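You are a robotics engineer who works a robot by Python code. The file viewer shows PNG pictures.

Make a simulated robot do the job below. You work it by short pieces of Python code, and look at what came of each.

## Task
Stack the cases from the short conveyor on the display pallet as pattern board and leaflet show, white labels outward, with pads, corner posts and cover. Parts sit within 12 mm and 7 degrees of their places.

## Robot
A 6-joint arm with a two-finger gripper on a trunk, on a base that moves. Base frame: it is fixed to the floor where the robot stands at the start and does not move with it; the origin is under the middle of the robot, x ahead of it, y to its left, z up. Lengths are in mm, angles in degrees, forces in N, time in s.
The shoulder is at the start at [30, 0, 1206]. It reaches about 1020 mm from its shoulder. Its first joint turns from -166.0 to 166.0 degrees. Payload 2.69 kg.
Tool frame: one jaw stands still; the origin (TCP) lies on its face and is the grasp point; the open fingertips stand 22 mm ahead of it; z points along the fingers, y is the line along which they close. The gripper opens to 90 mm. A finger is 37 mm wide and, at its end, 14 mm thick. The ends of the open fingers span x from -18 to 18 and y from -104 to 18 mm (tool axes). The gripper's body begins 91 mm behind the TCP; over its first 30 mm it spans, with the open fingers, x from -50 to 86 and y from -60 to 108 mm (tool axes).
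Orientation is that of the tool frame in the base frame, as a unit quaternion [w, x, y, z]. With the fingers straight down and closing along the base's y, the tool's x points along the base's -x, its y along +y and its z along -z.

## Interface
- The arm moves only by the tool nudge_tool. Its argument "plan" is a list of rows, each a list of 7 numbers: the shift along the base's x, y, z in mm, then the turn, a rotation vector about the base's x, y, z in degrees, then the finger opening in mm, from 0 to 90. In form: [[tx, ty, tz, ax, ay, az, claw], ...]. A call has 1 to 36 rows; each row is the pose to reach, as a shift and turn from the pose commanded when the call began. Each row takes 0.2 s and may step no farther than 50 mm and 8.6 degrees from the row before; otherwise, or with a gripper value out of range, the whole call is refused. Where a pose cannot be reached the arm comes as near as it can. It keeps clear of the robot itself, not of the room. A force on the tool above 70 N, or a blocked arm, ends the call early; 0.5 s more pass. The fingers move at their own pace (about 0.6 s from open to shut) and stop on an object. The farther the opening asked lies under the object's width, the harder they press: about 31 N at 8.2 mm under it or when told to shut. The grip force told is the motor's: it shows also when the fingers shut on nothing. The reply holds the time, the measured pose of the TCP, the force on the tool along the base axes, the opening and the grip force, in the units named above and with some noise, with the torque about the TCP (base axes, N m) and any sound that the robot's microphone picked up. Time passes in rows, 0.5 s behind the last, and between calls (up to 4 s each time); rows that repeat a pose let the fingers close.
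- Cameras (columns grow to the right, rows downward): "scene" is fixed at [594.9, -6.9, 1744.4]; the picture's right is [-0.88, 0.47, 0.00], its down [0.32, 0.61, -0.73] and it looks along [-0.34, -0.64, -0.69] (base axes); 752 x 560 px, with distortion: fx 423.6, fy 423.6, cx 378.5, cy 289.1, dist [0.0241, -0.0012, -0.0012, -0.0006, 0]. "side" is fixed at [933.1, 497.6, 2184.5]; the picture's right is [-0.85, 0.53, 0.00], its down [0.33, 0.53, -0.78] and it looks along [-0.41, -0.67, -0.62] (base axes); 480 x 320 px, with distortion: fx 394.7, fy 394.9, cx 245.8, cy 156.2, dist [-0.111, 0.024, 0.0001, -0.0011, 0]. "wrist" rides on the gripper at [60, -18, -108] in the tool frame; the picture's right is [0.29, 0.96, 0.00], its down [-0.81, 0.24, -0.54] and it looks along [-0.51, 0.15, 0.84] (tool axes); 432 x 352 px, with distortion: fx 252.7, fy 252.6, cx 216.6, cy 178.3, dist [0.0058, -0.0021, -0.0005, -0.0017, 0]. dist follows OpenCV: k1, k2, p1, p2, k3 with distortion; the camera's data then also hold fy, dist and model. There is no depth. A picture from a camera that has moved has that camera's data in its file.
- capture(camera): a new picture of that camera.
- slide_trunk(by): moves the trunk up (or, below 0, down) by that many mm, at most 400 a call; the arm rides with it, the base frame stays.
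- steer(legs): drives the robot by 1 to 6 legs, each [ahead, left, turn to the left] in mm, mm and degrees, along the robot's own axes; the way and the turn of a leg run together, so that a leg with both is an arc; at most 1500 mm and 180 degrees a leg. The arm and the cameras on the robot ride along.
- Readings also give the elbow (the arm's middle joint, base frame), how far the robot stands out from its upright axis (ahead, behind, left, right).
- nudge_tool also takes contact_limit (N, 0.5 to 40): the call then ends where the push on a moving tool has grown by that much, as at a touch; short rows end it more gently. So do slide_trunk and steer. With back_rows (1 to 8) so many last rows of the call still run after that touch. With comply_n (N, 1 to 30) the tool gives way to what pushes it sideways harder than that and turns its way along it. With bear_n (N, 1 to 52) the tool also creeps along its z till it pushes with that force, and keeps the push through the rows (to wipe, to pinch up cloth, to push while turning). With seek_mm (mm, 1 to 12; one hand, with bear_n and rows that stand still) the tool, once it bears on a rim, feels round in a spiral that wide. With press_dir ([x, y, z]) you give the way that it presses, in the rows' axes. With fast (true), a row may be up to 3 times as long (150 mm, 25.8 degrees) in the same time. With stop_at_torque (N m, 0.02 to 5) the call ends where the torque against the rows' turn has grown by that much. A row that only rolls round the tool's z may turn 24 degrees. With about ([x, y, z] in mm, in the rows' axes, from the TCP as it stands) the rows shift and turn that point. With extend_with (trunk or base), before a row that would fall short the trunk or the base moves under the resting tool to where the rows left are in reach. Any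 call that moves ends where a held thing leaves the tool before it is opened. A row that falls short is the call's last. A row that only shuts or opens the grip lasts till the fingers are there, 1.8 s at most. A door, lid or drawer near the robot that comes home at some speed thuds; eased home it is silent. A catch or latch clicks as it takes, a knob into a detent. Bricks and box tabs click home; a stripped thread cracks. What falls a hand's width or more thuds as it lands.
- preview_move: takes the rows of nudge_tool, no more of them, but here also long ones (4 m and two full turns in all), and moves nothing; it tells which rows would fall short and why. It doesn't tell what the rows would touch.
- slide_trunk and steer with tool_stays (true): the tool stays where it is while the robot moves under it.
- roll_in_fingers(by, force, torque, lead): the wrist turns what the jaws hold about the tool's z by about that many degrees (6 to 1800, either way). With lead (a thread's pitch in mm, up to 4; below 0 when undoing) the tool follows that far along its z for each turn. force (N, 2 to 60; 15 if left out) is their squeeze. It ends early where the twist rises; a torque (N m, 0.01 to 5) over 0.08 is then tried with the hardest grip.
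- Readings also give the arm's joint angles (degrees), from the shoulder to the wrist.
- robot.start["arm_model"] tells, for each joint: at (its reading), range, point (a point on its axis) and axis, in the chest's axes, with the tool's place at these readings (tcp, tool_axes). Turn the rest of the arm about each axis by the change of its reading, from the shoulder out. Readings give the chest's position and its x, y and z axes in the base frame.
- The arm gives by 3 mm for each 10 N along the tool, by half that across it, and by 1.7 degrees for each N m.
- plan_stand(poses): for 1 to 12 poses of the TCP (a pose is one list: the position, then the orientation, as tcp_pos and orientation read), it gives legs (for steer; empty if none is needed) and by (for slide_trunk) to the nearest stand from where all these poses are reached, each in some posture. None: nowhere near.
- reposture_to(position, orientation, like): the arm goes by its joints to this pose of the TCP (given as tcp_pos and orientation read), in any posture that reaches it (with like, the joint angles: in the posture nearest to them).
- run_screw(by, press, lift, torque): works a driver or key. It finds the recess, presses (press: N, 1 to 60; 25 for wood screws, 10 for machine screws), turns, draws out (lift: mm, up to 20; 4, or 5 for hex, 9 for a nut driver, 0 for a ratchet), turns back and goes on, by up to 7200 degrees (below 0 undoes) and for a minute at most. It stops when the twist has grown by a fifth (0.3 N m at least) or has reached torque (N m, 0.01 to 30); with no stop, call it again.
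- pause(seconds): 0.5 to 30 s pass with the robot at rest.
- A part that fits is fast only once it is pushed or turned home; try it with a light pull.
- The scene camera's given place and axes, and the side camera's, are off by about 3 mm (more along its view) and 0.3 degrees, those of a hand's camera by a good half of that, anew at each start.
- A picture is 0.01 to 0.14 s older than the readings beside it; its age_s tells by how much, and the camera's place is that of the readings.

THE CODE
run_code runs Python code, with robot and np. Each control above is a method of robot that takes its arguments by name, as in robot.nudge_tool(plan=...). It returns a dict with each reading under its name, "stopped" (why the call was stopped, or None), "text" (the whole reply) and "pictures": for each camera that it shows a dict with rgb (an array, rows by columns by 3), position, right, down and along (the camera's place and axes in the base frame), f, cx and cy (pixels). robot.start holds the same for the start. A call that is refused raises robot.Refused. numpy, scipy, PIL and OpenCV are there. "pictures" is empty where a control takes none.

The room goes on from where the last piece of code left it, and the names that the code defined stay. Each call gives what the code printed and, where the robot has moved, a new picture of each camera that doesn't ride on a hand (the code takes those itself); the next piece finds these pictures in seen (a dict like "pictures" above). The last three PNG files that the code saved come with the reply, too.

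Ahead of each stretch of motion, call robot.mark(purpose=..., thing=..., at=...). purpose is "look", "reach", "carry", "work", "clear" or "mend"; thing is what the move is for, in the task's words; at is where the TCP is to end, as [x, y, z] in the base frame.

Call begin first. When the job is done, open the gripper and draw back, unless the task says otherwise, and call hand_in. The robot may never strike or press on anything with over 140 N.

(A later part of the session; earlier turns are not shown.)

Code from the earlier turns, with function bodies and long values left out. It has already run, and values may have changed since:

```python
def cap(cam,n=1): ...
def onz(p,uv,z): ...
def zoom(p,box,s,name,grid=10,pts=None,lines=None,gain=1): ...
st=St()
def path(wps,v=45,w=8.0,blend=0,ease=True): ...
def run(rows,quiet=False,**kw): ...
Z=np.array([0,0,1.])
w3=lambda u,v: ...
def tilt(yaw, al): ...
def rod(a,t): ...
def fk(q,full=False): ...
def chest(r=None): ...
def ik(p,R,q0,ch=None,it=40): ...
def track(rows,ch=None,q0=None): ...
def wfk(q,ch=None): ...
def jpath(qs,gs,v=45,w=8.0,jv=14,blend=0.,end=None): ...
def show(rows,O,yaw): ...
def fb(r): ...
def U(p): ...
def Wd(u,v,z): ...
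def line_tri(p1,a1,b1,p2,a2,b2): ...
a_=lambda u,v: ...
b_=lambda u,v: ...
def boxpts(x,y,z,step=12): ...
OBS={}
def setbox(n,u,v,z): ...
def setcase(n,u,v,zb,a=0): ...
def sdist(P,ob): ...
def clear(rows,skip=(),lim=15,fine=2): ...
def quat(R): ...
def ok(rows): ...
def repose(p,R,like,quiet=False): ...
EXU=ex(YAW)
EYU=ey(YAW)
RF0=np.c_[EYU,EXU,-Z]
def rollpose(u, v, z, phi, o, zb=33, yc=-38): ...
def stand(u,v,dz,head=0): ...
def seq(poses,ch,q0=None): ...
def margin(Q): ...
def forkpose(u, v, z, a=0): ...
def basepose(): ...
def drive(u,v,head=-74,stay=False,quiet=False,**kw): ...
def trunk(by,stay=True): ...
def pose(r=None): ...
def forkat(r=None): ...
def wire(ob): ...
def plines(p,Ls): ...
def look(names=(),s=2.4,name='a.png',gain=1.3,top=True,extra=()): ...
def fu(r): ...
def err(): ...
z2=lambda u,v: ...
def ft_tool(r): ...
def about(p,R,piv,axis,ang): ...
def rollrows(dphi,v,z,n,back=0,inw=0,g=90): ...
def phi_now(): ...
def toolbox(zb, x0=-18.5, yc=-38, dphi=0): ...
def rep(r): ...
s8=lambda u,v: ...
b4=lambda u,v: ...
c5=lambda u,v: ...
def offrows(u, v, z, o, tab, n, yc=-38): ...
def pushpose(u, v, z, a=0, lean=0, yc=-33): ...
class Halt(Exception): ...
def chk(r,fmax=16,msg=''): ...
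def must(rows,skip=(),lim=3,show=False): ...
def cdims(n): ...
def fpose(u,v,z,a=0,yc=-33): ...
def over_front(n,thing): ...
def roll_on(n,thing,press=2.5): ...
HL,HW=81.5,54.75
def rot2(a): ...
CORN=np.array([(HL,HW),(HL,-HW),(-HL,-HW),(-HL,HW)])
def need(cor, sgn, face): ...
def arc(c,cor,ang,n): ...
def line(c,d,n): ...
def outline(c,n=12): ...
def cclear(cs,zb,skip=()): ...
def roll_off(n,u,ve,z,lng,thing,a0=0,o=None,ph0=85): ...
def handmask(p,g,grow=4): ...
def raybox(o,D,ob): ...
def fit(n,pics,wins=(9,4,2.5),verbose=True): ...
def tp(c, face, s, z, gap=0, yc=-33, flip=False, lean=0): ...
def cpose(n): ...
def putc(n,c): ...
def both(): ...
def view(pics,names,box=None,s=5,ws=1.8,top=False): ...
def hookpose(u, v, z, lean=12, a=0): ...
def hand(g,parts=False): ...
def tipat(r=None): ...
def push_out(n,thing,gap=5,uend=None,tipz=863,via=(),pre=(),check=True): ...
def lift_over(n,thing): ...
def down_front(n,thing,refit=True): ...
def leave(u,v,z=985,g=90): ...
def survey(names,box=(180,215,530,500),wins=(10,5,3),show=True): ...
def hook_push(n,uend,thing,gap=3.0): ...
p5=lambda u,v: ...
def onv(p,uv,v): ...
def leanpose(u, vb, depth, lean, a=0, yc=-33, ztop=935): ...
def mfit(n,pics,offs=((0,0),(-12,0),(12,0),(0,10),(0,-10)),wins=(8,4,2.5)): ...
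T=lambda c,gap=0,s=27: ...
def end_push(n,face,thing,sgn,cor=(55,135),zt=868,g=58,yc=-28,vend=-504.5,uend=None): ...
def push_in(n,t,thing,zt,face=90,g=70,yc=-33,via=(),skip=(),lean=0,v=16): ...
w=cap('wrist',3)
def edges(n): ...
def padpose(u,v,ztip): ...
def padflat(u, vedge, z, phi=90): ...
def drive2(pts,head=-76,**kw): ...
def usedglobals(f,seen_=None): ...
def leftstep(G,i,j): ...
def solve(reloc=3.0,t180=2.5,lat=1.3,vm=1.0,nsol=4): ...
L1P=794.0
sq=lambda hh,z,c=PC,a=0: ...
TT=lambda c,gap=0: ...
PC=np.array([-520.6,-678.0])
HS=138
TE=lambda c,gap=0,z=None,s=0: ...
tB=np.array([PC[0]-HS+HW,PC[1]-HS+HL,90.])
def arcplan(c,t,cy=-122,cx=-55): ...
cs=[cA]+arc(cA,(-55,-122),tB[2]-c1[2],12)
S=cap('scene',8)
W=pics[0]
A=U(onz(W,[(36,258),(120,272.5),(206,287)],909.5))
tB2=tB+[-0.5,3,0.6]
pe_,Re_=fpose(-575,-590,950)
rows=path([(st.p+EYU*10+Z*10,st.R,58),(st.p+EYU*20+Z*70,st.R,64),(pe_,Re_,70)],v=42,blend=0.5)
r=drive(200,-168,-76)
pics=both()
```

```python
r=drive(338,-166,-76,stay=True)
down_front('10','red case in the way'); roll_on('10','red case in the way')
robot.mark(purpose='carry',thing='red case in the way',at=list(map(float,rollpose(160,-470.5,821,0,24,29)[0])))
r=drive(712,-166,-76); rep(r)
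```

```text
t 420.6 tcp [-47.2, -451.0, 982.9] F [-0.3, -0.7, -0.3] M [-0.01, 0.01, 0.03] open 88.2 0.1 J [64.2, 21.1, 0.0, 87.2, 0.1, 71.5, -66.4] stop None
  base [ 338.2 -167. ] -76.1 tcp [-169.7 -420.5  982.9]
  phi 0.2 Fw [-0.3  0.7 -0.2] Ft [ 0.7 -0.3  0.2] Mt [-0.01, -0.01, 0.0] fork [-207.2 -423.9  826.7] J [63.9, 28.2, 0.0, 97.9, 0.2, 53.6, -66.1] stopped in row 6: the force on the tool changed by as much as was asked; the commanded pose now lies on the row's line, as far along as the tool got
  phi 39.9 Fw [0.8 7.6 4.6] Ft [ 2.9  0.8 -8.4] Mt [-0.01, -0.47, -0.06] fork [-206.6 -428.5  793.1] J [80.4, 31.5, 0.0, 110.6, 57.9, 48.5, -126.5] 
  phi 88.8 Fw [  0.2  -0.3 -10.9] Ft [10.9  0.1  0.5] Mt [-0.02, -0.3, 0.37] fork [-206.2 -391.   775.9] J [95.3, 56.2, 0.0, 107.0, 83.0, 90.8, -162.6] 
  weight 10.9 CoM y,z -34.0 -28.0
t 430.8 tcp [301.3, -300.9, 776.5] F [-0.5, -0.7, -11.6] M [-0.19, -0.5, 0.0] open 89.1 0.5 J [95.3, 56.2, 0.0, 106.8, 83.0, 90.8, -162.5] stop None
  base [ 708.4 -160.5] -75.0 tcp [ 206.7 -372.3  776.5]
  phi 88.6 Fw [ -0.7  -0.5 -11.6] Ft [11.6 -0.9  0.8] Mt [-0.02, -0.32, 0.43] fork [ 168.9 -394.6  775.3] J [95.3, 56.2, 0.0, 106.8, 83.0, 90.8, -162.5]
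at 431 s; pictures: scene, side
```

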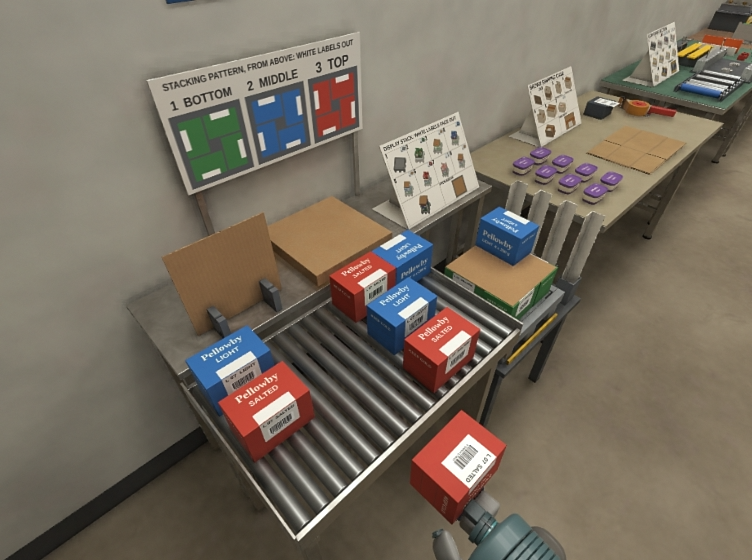

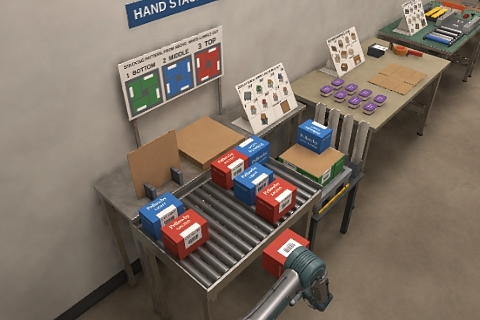

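```python
roll_off('10',166,-470.5,821,True,'red case in the way')
setcase('10',*cpose('10')[:2],822,0)
c=cpose('10')
push_in('10',[c[0],-848,0],'red case in the way',865,lean=6,v=24,via=[[c[0],c[1]-25,0]])
pics=both(); view(pics,['10'])
```

```text
joints (10, 6, 45, 0)
  phi 43.8 Fw [ 3.3  5.6 -6.8] Ft [8.8 3.2 1. ] Mt [-0.18, 0.19, 0.15] fork [ 165.9 -432.7  796.5] J [81.7, 32.2, 0.0, 110.6, 61.8, 51.1, -129.4] 
  phi 0.0 Fw [ 0.1 -0.7  0.5] Ft [-0.7  0.1 -0.5] Mt [0.01, -0.02, -0.0] fork [ 166.7 -428.   828.1] J [63.7, 28.6, 0.0, 96.9, 0.1, 54.5, -65.1] 
  case at [ 166.8 -500.7  877.5]
  case clear {'02': 35.8}
  phi 6.0 Fw [-0.2  4.8  0.7] Ft [ 4.7 -0.2 -1.2] Mt [-0.01, 0.03, 0.16] fork [ 159.6 -773.6  864.2] J [41.4, 62.0, 0.0, 29.1, 4.1, 84.2, -42.6]
at 439 s; pictures: scene, side, a.png
```

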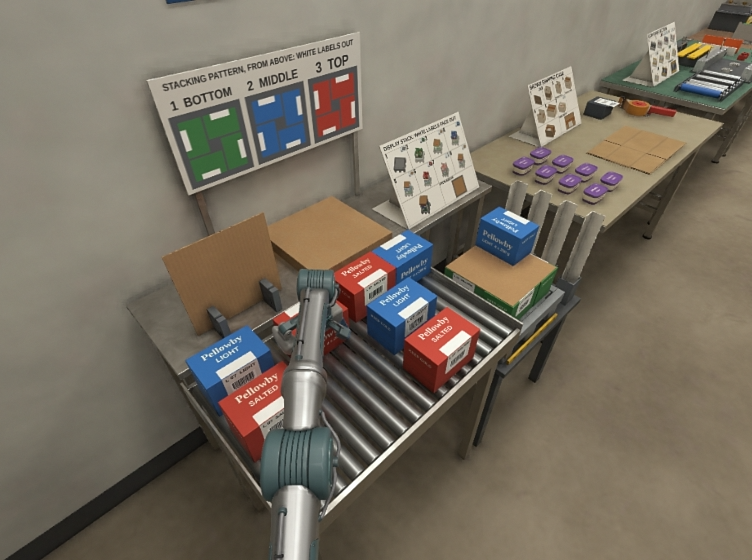

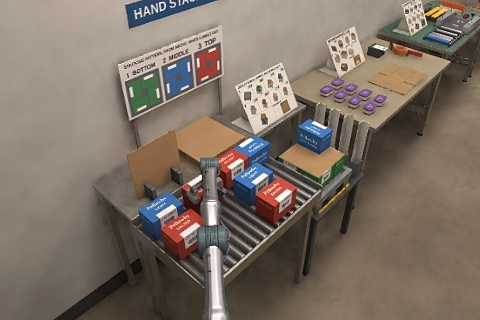

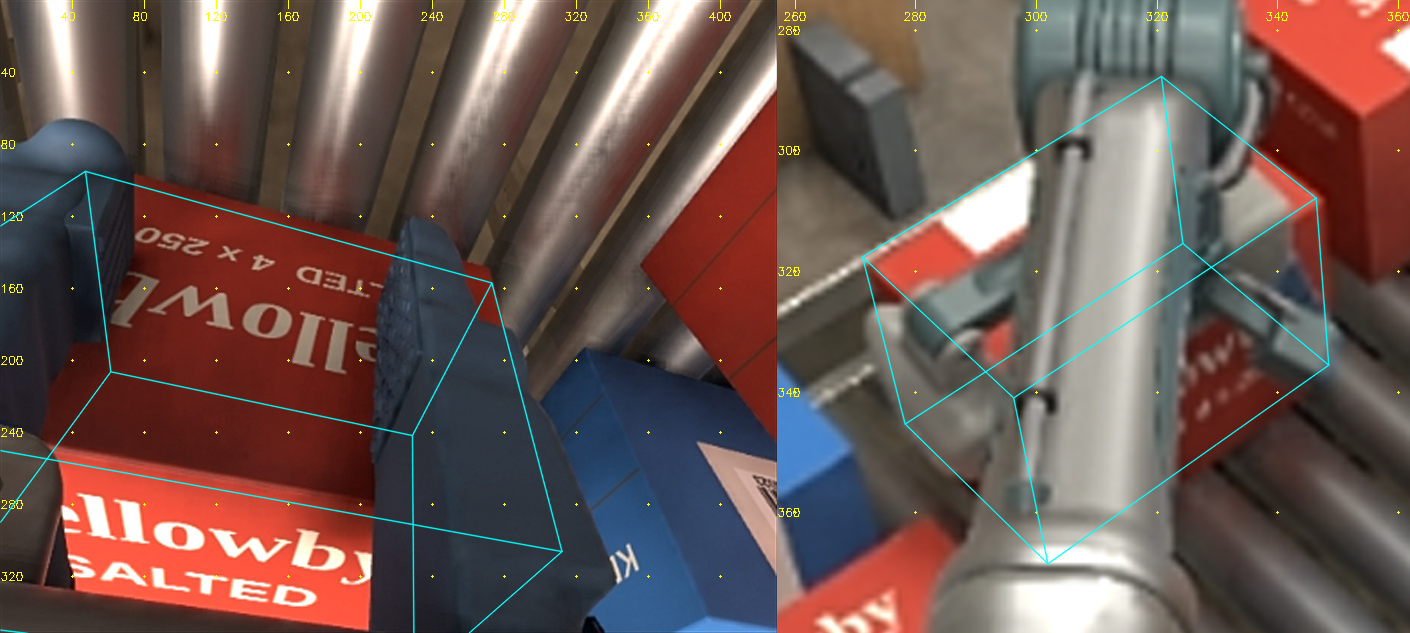

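```python
putc('10',[166,-843,0])
BU_=60; b,_=basepose(); sh=b[0]-BU_
pe_,Re_=leanpose(-210+sh,-880,-38,12)
robot.mark(purpose='clear',thing='red case in the way',at=list(map(float,pe_)))
rows=path([(st.p+EYU*12+Z*10,st.R,70),(st.p+EYU*12+Z*105,st.R,70),(pe_,Re_,70)],v=45,blend=0.6); must(rows,lim=0.5,show=True)
r=run(rows,quiet=True); chk(r,4)
robot.mark(purpose='reach',thing='blue case',at=list(map(float,leanpose(-210,-930,35,12)[0])))
r=drive(BU_,-172,-76)
def lean_hover(n,lean=12):
    u,v,a,hd,lng=cdims(n); ph,Rl=leanpose(u,v-hd-6,-14,lean,a=a)
    rows=path([(ph,Rl,70)],v=42); must(rows,lim=3,show=True); r=run(rows,quiet=True); chk(r,4); print(U(err()))
    w=cap('wrist',2); fit(n,[w],wins=(8,4)); return w
w=lean_hover('20'); view([w],['20','cover'],top=True,ws=2.2)
```

```text
clear {('10', 'F'): (-1.1, 0), ('10', 'M'): (-1.0, 0)}
would fall short: row 3, 4 (row 3: the arm is stretched; short by 26.0 mm and 0.0 degrees; another posture of the arm reaches the last pose; with extend_with the robot looks for a place from which the rows are in reach) {}
Traceback (most recent call last):
  File "code141", line 5, in <module>
    rows=path([(st.p+EYU*12+Z*10,st.R,70),(st.p+EYU*12+Z*105,st.R,70),(pe_,Re_,70)],v=45,blend=0.6); must(rows,lim=0.5,show=True)
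                                                                                                     ~~~~^^^^^^^^^^^^^^^^^^^^^^^^
  File "code52", line 9, in must
    if not t.startswith('every') or bad: print(t,bad); raise Halt('path')
                                                       ^^^^^^^^^^^^^^^^^^
Halt: path
at 439 s; pictures: scene, side
```

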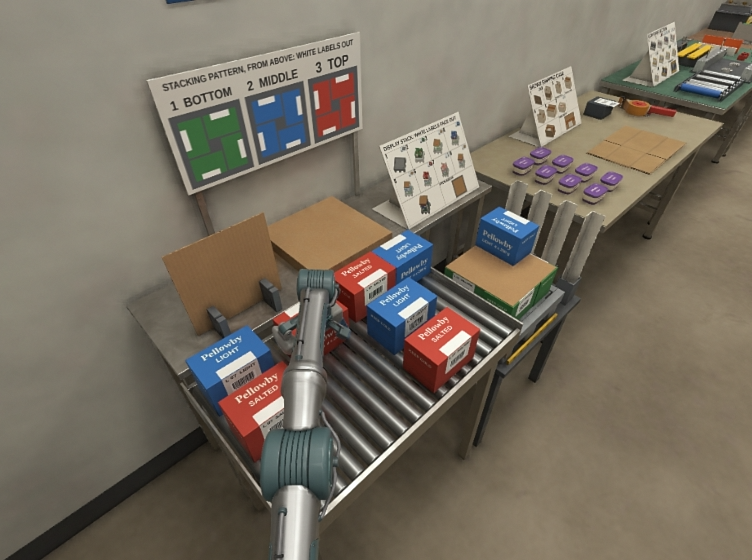

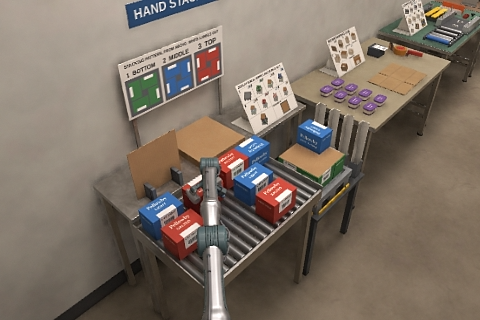

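```python
pe_,Re_=leanpose(-210+sh,-860,-38,12)
rows=path([(st.p+EYU*25+Z*10,st.R,70),(st.p+EYU*70+Z*108,Re_,70),(pe_,Re_,70)],v=45,blend=0.6); must(rows,lim=0.5,show=True)
r=run(rows,quiet=True); chk(r,4)
robot.mark(purpose='reach',thing='blue case',at=list(map(float,leanpose(-210,-930,35,12)[0])))
r=drive(BU_,-174,-76)
def lean_hover(n,lean=12):
    u,v,a,hd,lng=cdims(n); ph,Rl=leanpose(u,v-hd-6,-14,lean,a=a)
    rows=path([(ph,Rl,70)],v=42); must(rows,lim=3,show=True); r=run(rows,quiet=True); chk(r,4); print(U(err()))
    w=cap('wrist',2); fit(n,[w],wins=(8,4)); return w
w=lean_hover('20'); view([w],['20','cover'],top=True,ws=2.2)
```

```text
clear {('10', 'F'): (1.2, 0), ('10', 'M'): (1.3, 0)}
t 445.9 tcp [52.7, -890.2, 997.8] F [-0.1, -0.3, -0.3] M [0.01, 0.02, 0.0] open 70.2 0.1 J [19.9, 39.8, 0.0, 54.9, 4.3, 73.7, -21.7] stop None
  base [  58.9 -166.6] -76.3 tcp [-194.7 -870.2  997.8]
  clear {('20', 'F'): (14.8, 3), ('20', 'M'): (15.7, 3)}
[-0.  -1.7 -1. ]
  fit 20 [-215.6 -872.3   -0.2] moved [-5.1 -0.4 -0.8] n 35 inl 0.71
at 448 s; pictures: scene, side, a.png
```

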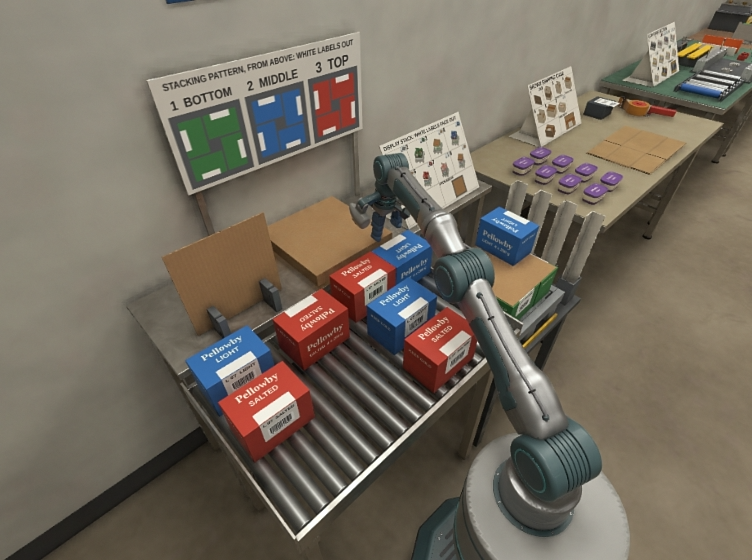

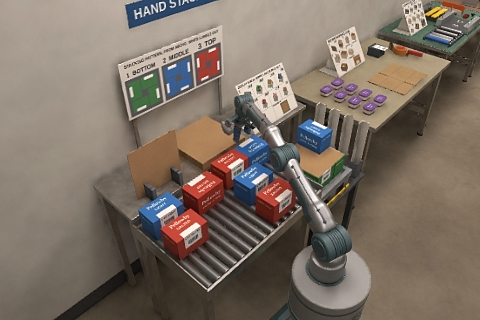

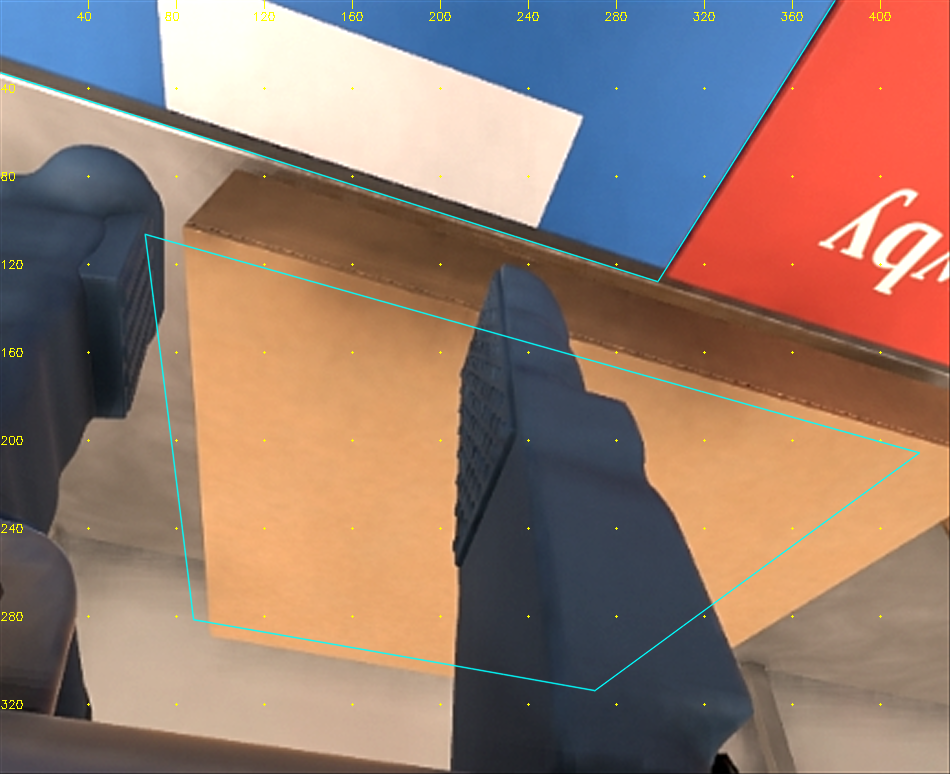

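```python
W_cov1=w
print(U(onz(w,[(2,25),(76,49),(244,103.5),(300,121)],936)))
putc('20',[-209,-869.5,-0.2])
def lean_push(n,thing,uend,lean=12,depth=32,vface=-445):
    u,v,a,hd,lng=cdims(n); pa,Rl=leanpose(u,v-hd-3,depth,lean,a=a); pb,Rb=leanpose(uend,vface-2*hd+3.5,depth,lean)
    rows=path([(pa,Rl,70)],v=24); must(rows,lim=1,show=True); r=run(rows,quiet=True); chk(r,3,'dip')
    robot.mark(purpose='carry',thing=thing,at=list(map(float,pb)))
    rows=path([(pb,Rb,70)],v=22); must(rows,skip=[n],lim=2)
    r=run(rows[:-4],quiet=True); chk(r,10,'push'); r=run(rows[-4:],quiet=True); rep(r); chk(r,10,'push')
    putc(n,[uend,vface-hd,90*np.round(cpose(n)[2]/90)])
lean_push('20','blue case',-206)
S=cap('scene',5); [fit(n,[S],wins=(6,3)) for n in('20','12','21','10')]; view([S],['20','02','12','21','10'],top=True,ws=2.2)
```

```text
[[-292.5 -922.   936. ]
 [-259.3 -922.2  936. ]
 [-170.6 -922.5  936. ]
 [-136.3 -922.3  936. ]]
  clear {('20', 'F'): (5.2, 3), ('20', 'M'): (4.7, 3)}
  phi 12.1 Fw [ 0.4 -5.3  7.3] Ft [-6.7  0.3 -6. ] Mt [0.19, -0.02, -0.22] fork [-209.  -575.9  911.1] J [33.2, 3.3, 0.0, 120.5, 9.4, 46.6, -41.9] 
  fit 20 [-205.3 -501.8    0.3] moved [ 0.7 -2.1  0.3] n 130 inl 0.97
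  fit 12 [ -40.7 -710.6   -0.3] moved [ 0.4 -0.5 -0.3] n 176 inl 1.00
  fit 21 [ -44.3 -872.3   -0.4] moved [ 0.8 -0.2 -0.3] n 153 inl 0.99
  fit 10 [ 167.  -842.9    0.7] moved [1.  0.1 0.7] n 193 inl 0.99
at 454 s; pictures: scene, side, a.png
```

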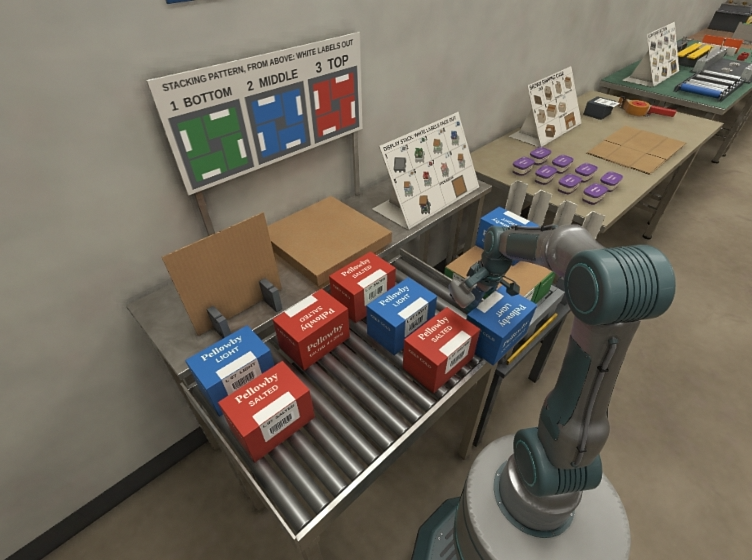

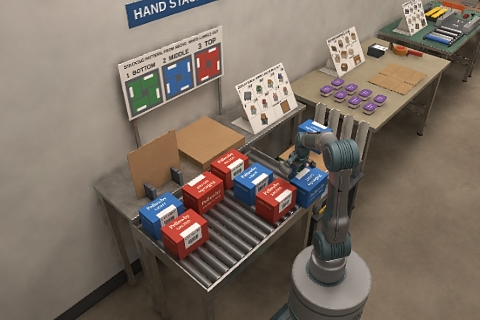

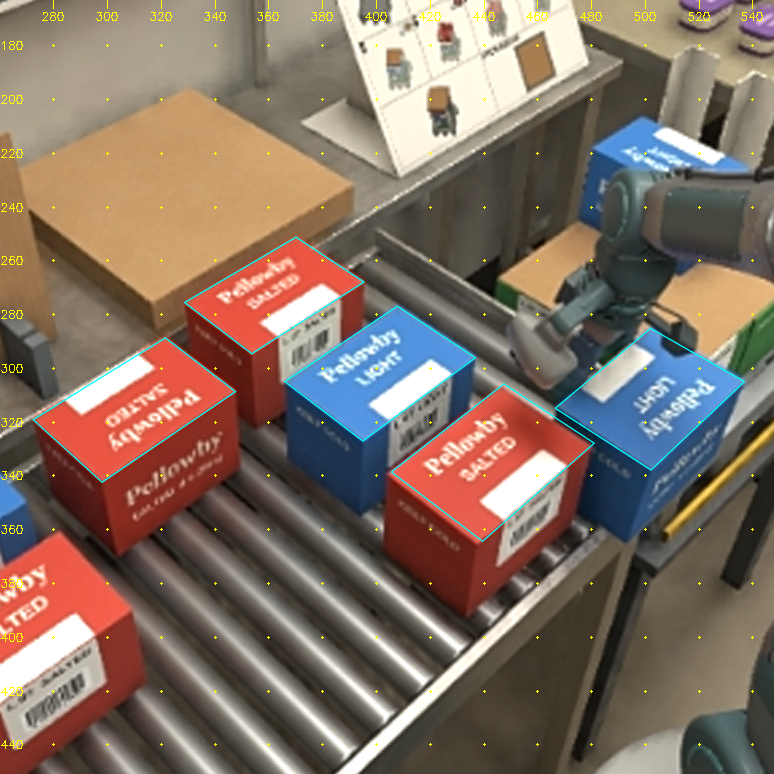

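```python
c=cpose('12'); ph,Rh_=hookpose(c[0]+HL+3,c[1]+1.5,953)
robot.mark(purpose='reach',thing='blue case',at=list(map(float,ph-Z*38)))
rows=path([(st.p-EYU*9+Z*8,st.R,70),(st.p-EYU*16+Z*58,st.R,76),(ph+Z*6,Rh_,90),(ph,Rh_,90)],v=42,blend=0.5); must(rows,lim=0.5,show=True)
r=run(rows,quiet=True); chk(r,4)
hook_push('12',-205,'blue case')
S=cap('scene',5); [fit(n,[S],wins=(10,5,3)) for n in('20','12','21','02','10')]; view([S],['20','02','12','21','10'],top=True,ws=2.2)
```

```text
clear {('20', 'F'): (1.0, 0), ('20', 'M'): (0.6, 0), ('12', 'F'): (18.2, 9)}
  phi -0.1 Fw [ 2.2 -1.4 -1. ] Ft [-1.4  2.4  0.5] Mt [-0.05, 0.03, -0.05] fork [-162.7 -709.9  923.8] J [12.3, 19.7, 0.0, 97.2, -13.0, 60.6, -8.8] 
  fit 20 [-207.6 -504.4    0.1] moved [-2.3 -2.6 -0.2] n 72 inl 0.99
  fit 12 [-202.  -710.2    0.6] moved [5.  0.4 0.6] n 99 inl 1.00
  fit 21 [ -44.  -871.4   -0.6] moved [ 0.3  1.  -0.2] n 102 inl 0.97
  fit 02 [ -44.  -557.5   -0.7] moved [-12.   -0.2  -0.7] n 197 inl 1.00
  fit 10 [ 167.  -843.     0.7] moved [ 0.  -0.1  0. ] n 194 inl 0.99
at 461 s; pictures: scene, side, a.png
```

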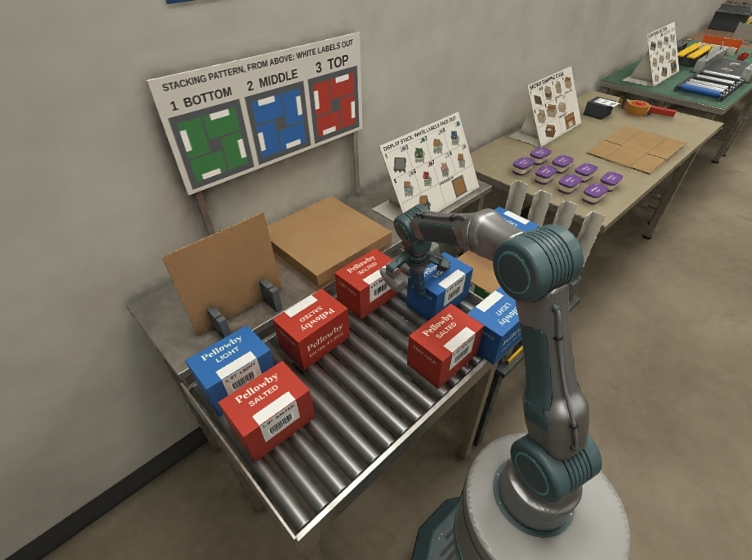

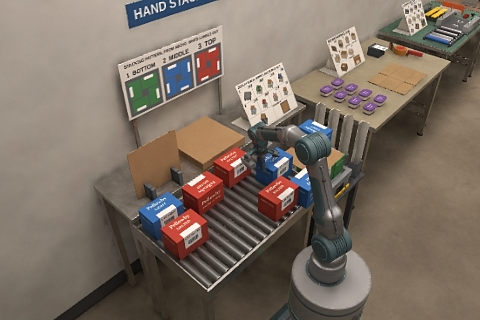

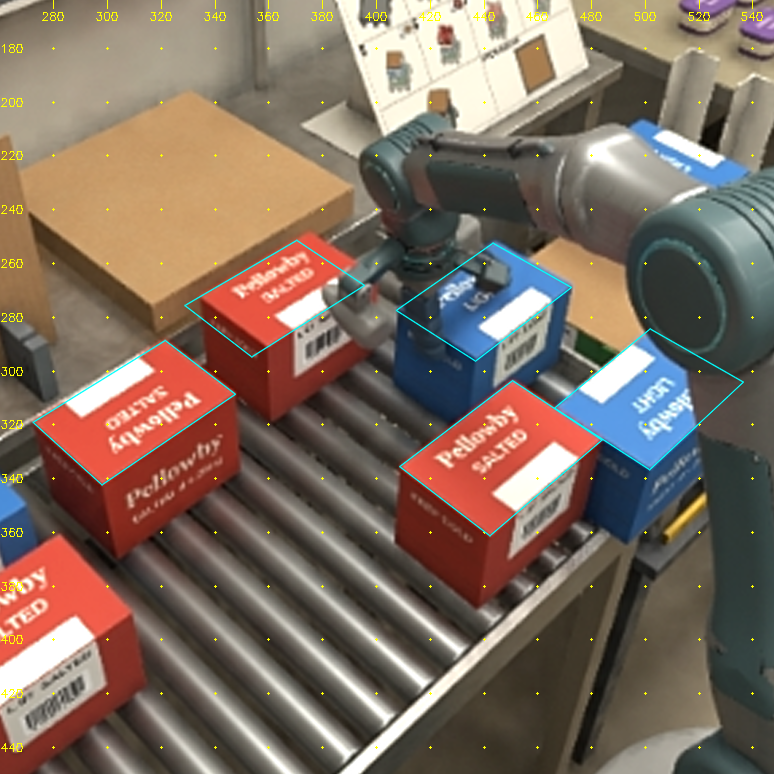

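```python
putc('21',[-66,-871.5,0]); fit('21',[S],wins=(6,3))
u,v,a,hd,lng=cdims('20'); p4,R4=fpose(u,v+hd+18.5+8,962,0,-38)
robot.mark(purpose='reach',thing='blue case',at=list(map(float,p4-Z*134)))
rows=path([(st.p+EXU*6+Z*6,st.R,90),(st.p+EXU*6+Z*50,st.R,90),(p4,R4,90)],v=44,blend=0.5); must(rows,lim=0.5,show=True); r=run(rows,quiet=True); chk(r,4)
r=drive(338,-166,-76,stay=True)
pics=both(); fit('20',pics[:1]); view(pics,['20'])
```

```text
fit 21 [ -65.1 -871.2   -0.6] moved [ 0.9  0.3 -0.6] n 154 inl 1.00
  clear {('12', 'F'): (-0.8, 0), ('12', 'M'): (17.8, 0)}
t 469.2 tcp [-59.0, -454.1, 984.0] F [-0.6, 0.2, 0.1] M [-0.02, -0.01, -0.01] open 89.1 0.1 J [64.4, 21.9, 0.0, 85.8, -0.1, 72.3, -67.1] stop None
  base [ 333.4 -171.3] -76.4 tcp [-181.9 -420.2  984. ]
  fit 20 [-213.3 -501.3    0. ] moved [-5.8  3.1 -0. ] n 97 inl 0.80
at 469 s; pictures: scene, side, a.png
```

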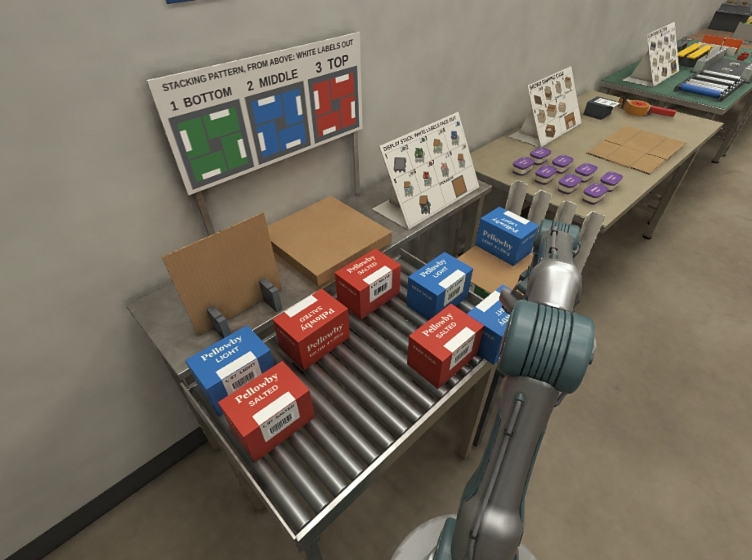

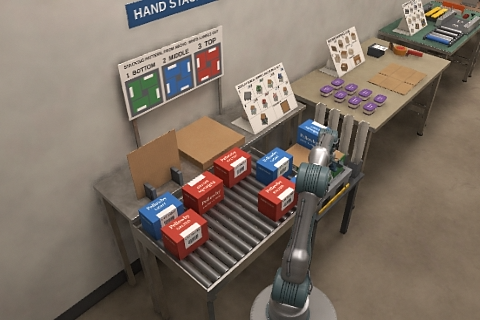

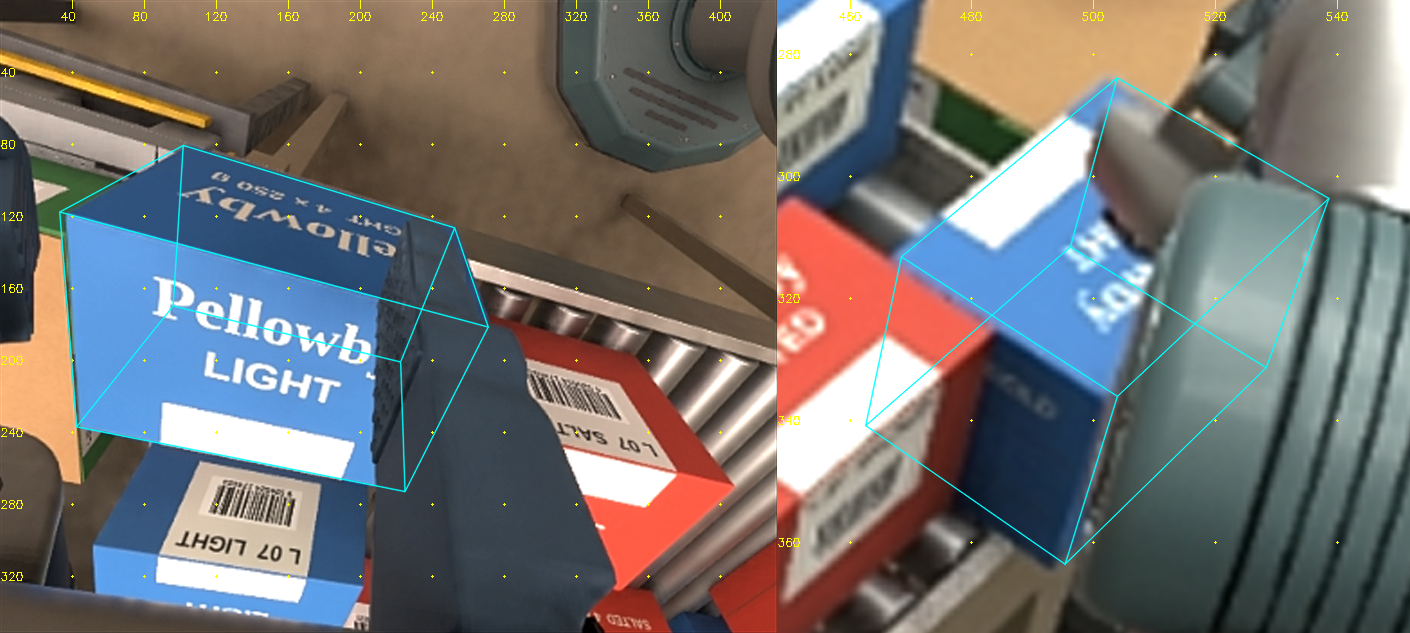

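```python
down_front('20','blue case'); roll_on('20','blue case')
UD=PC[0]+HS-HL+2
robot.mark(purpose='carry',thing='blue case',at=list(map(float,rollpose(UD,-544,793,0,24,29)[0])))
r=drive(88,-168,-76); rep(r)
roll_off('20',UD,-544,793,True,'blue case')
setcase('20',*cpose('20')[:2],L1P+2,0)
pics=[cap('wrist',2),cap('scene',8)]; c_=cpose('20'); fit('20',pics[1:],wins=(5,2.5)); view(pics,['20','pad1'])
```

```text
phi -0.2 Fw [-0.9 -0.2 -0.1] Ft [-0.2 -0.9  0.1] Mt [0.01, -0.08, 0.02] fork [-211.6 -427.2  828.4] J [63.7, 28.1, 0.0, 98.0, 0.0, 53.8, -65.8] stopped in row 6: the force on the tool changed by as much as was asked; the commanded pose now lies on the row's line, as far along as the tool got
  phi 39.3 Fw [2.6 5.3 3.3] Ft [ 2.   2.5 -5.9] Mt [0.15, -0.36, -0.09] fork [-214.1 -430.   794.6] J [80.3, 31.3, 0.0, 110.2, 56.8, 48.7, -125.6] 
  phi 88.4 Fw [ -0.4   0.2 -10.5] Ft [10.5 -0.5  0.1] Mt [-0.02, -0.26, 0.38] fork [-212.4 -389.4  779.1] J [95.8, 55.8, 0.0, 106.8, 82.2, 90.9, -162.2] 
  weight 10.5 CoM y,z -37.0 -24.0
t 486.1 tcp [-296.9, -466.8, 779.2] F [0.0, -0.4, -11.4] M [-0.22, -0.47, -0.02] open 89.1 0.1 J [95.8, 55.8, 0.0, 106.8, 82.1, 90.8, -162.2] stop None
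  base [  92.2 -167.8] -76.2 tcp [-414.1 -366.9  779.2]
  phi 88.4 Fw [ -0.1  -0.4 -11.4] Ft [11.4 -0.3  0.7] Mt [0.0, -0.34, 0.39] fork [-452.  -388.9  778. ] J [95.8, 55.8, 0.0, 106.8, 82.1, 90.8, -162.2] 
  joints (10, 6, 42, 0)
  phi 43.8 Fw [ 0.1  8.2 -5.5] Ft [ 9.7 -0.  -1.7] Mt [-0.27, 0.02, 0.21] fork [-461.2 -504.3  770.8] J [74.0, 37.0, 0.0, 106.8, 66.7, 47.0, -128.1] 
  phi 0.1 Fw [0.9 2.4 1.9] Ft [ 2.4  0.9 -1.9] Mt [0.24, -0.04, 0.19] fork [-461.1 -499.7  804. ] J [57.6, 35.1, 0.0, 90.0, 0.1, 54.4, -59.6] 
  case at [-461.2 -572.4  849.5]
  fit 20 [-456.2 -576.8    1.3] moved [ 4.9 -4.4  1.3] n 88 inl 0.97
at 491 s; pictures: scene, side, a.png
```

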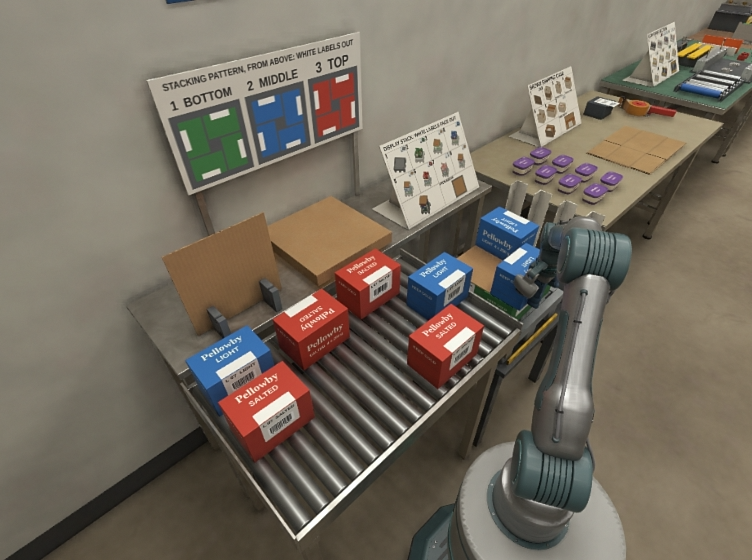

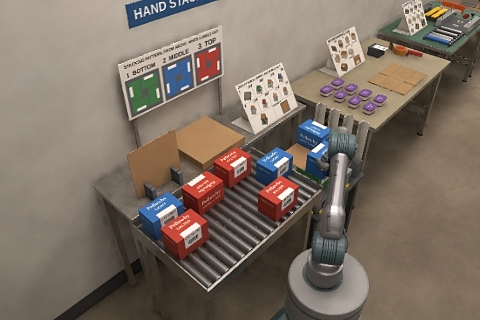

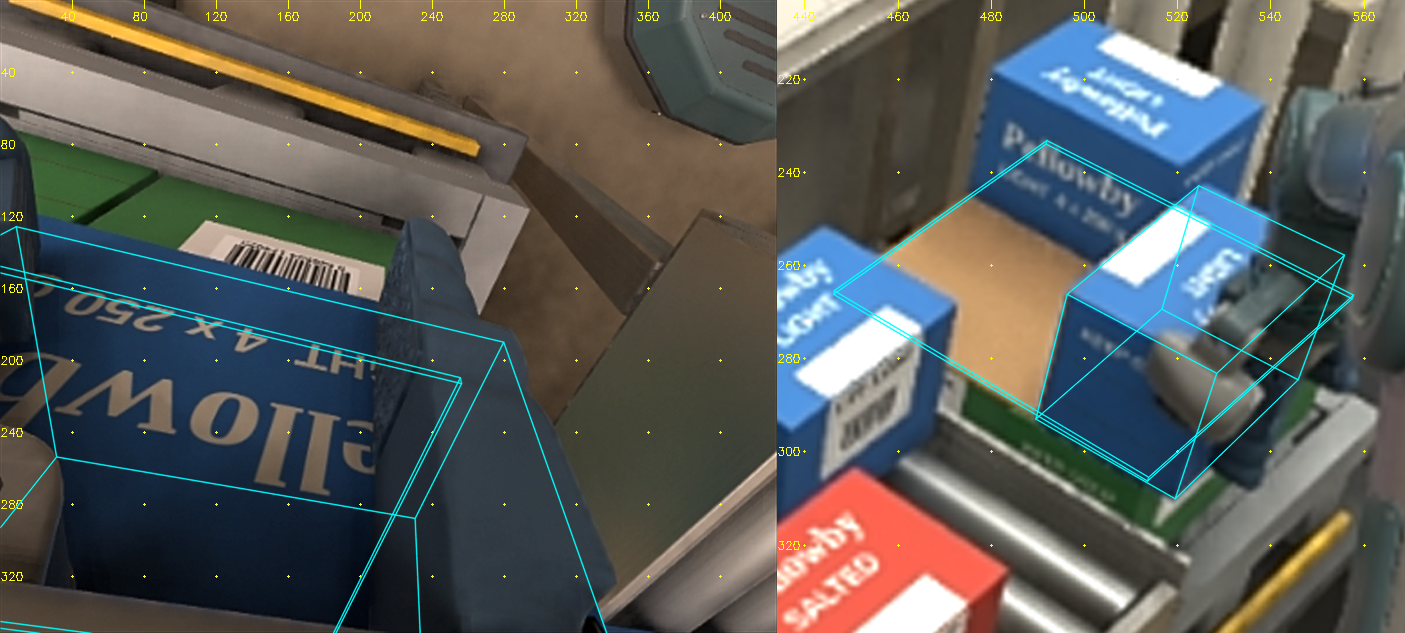

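```python
S=pics[1]; ob=OBS['01']; xb=fit('01',[S],wins=(5,2.5)); OBS['01']=ob
bias=xb-cpose('01'); print('bias',bias)
zoom(S,(465,265,535,325),12,'a.png',10,gain=1.6)
```

```text
fit 01 [-603.8 -735.8   90.2] moved [ 0.6 -3.6  1.3] n 118 inl 0.99
bias [ 0.6 -3.6  1.3]
at 491 s; pictures: a.png
```

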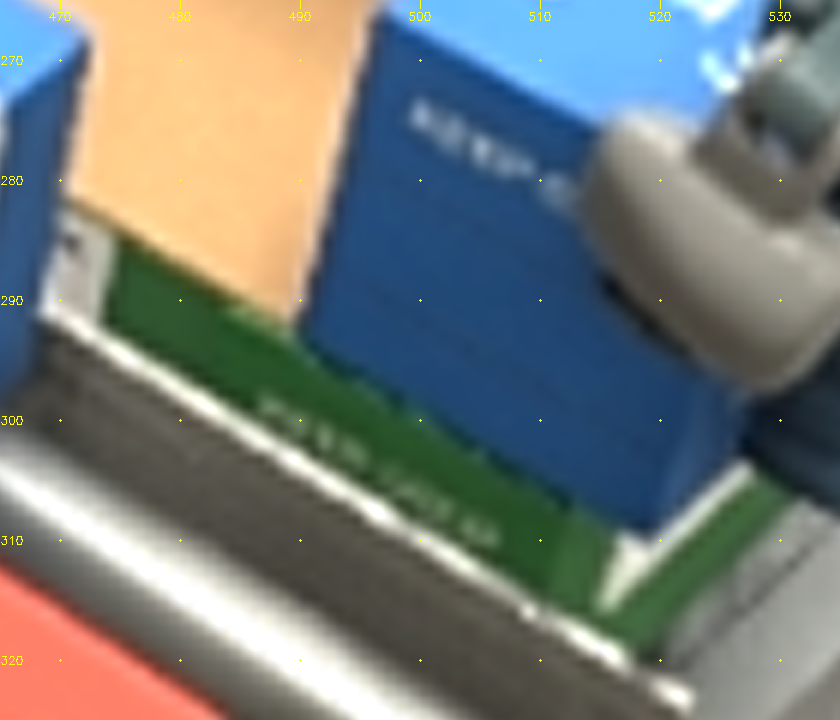

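```python
putc('20',[-457.5,-572.8,0])
tF=np.array([PC[0]+HS-HL,PC[1]-HS+HW,0.])
push_in('20',tF+[-0.3,3,0],'blue case',L1P+43,via=[[-457.5,-600,0],[tF[0]-0.3,-720,0]],v=18)
pe_,Re_=fpose(-470,-620,955)
robot.mark(purpose='clear',thing='blue case',at=list(map(float,pe_)))
rows=path([(st.p+EYU*10+Z*10,st.R,70),(st.p+EYU*25+Z*75,st.R,70),(pe_,Re_,70)],v=42,blend=0.5); must(rows,lim=0.5); r=run(rows,quiet=True); chk(r,4)
pics=both(); fit('20',pics[:1],wins=(6,3)); fit('01',pics[:1],wins=(5,3)); view(pics,['20','01','pad1'],ws=2); print(edges('20'),edges('01'))
```

```text
case clear {'01': 2.7}
  phi 0.0 Fw [0.2 5.5 0.3] Ft [ 5.5  0.2 -0.3] Mt [-0.04, -0.14, 0.15] fork [-469.  -684.6  838.3] J [45.0, 51.1, 0.0, 54.2, 0.0, 74.7, -46.8] 
  fit 20 [-467.9 -758.2    0. ] moved [-3.5  0.   0. ] n 67 inl 0.49
  fit 01 [-604.  -732.    88.7] moved [ 0.4  0.2 -0.2] n 28 inl 0.96
(array([ -28.8, -135. ]), array([134.3, -25.4])) (array([-139.9, -136.7]), array([-26.8,  28.7]))
at 496 s; pictures: scene, side, a.png
```

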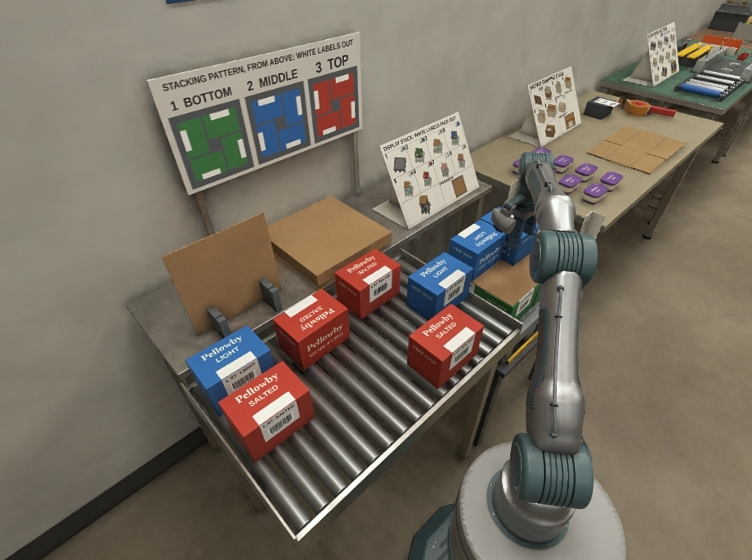

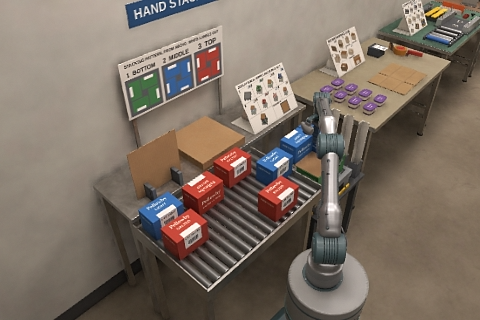

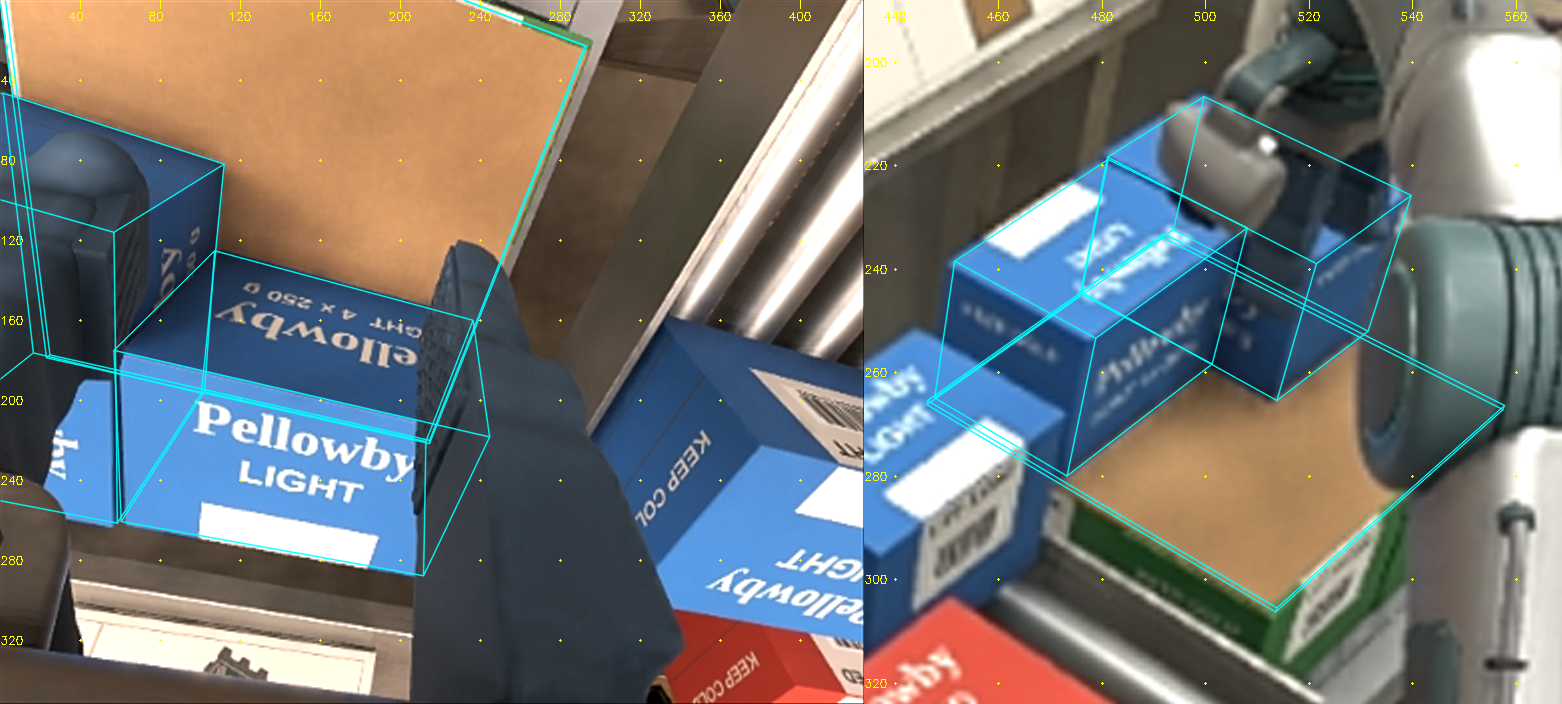

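```python
putc('20',[-466,-758.2,0])
c=cpose('02'); pn=lambda u,z:(Wd(u,c[1],z+22),RF0,70)
robot.mark(purpose='reach',thing='red case in the way',at=list(map(float,pn(-150,905)[0])))
rows=path([pn(-300,965),pn(-153,955),pn(-151,905)],v=42,blend=0.5); must(rows,lim=2,show=True); r=run(rows,quiet=True); chk(r,4)
robot.mark(purpose='work',thing='red case in the way',at=list(map(float,pn(-122,905)[0])))
r=run(path([pn(-122,905)],v=10),quiet=True); rep(r); chk(r,7)
putc('02',[c[0]+19,c[1],0]); c2=cpose('21'); putc('21',[c2[0]+19,c2[1],c2[2]])
push_out('12','blue case',gap=6,uend=-203,pre=[pn(-130,915),pn(-136,958)])
S=cap('scene',5); [fit(n,[S],wins=(8,4,3)) for n in('21','02')]
lift_over('12','blue case')
r=drive(340,-166,-76,stay=True)
pics=both(); fit('12',pics[:1]); view(pics,['12'])
```

```text
clear {('02', 'F'): (10.3, 9)}
  phi -0.3 Fw [-1.4  0.6  1. ] Ft [ 0.6 -1.4 -1. ] Mt [0.01, -0.03, -0.01] fork [-160.4 -558.2  906.2] J [28.8, 6.1, 0.0, 116.8, -0.1, 57.1, -30.7] 
  fit 12 [-204.2 -710.1    0.3] moved [-2.2  0.1 -0.4] n 36 inl 0.86
  phi 0.2 Fw [-1.7 -3.7  0.7] Ft [-3.7 -1.7 -0.7] Mt [0.06, 0.01, -0.17] fork [-208.  -574.3  866.8] J [32.9, 13.7, 0.0, 113.8, 0.1, 52.2, -35.4] 
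  face at -446.3
  fit 21 [ -46.4 -871.7   -0.5] moved [-0.3 -0.5  0.1] n 179 inl 1.00
  fit 02 [ -20.3 -557.3   -0.9] moved [ 4.7  0.2 -0.9] n 179 inl 1.00
t 514.1 tcp [-45.9, -447.8, 980.3] F [0.4, -0.5, 0.1] M [0.0, -0.04, 0.02] open 88.2 0.1 J [64.1, 21.2, 0.0, 87.5, 0.0, 71.4, -66.2] stop None
  base [ 340.6 -164.8] -76.0 tcp [-167.6 -417.8  980.3]
  fit 12 [-204.2 -500.4   -1.6] moved [-1.1  0.6 -1.6] n 75 inl 0.81
at 514 s; pictures: scene, side, a.png
```

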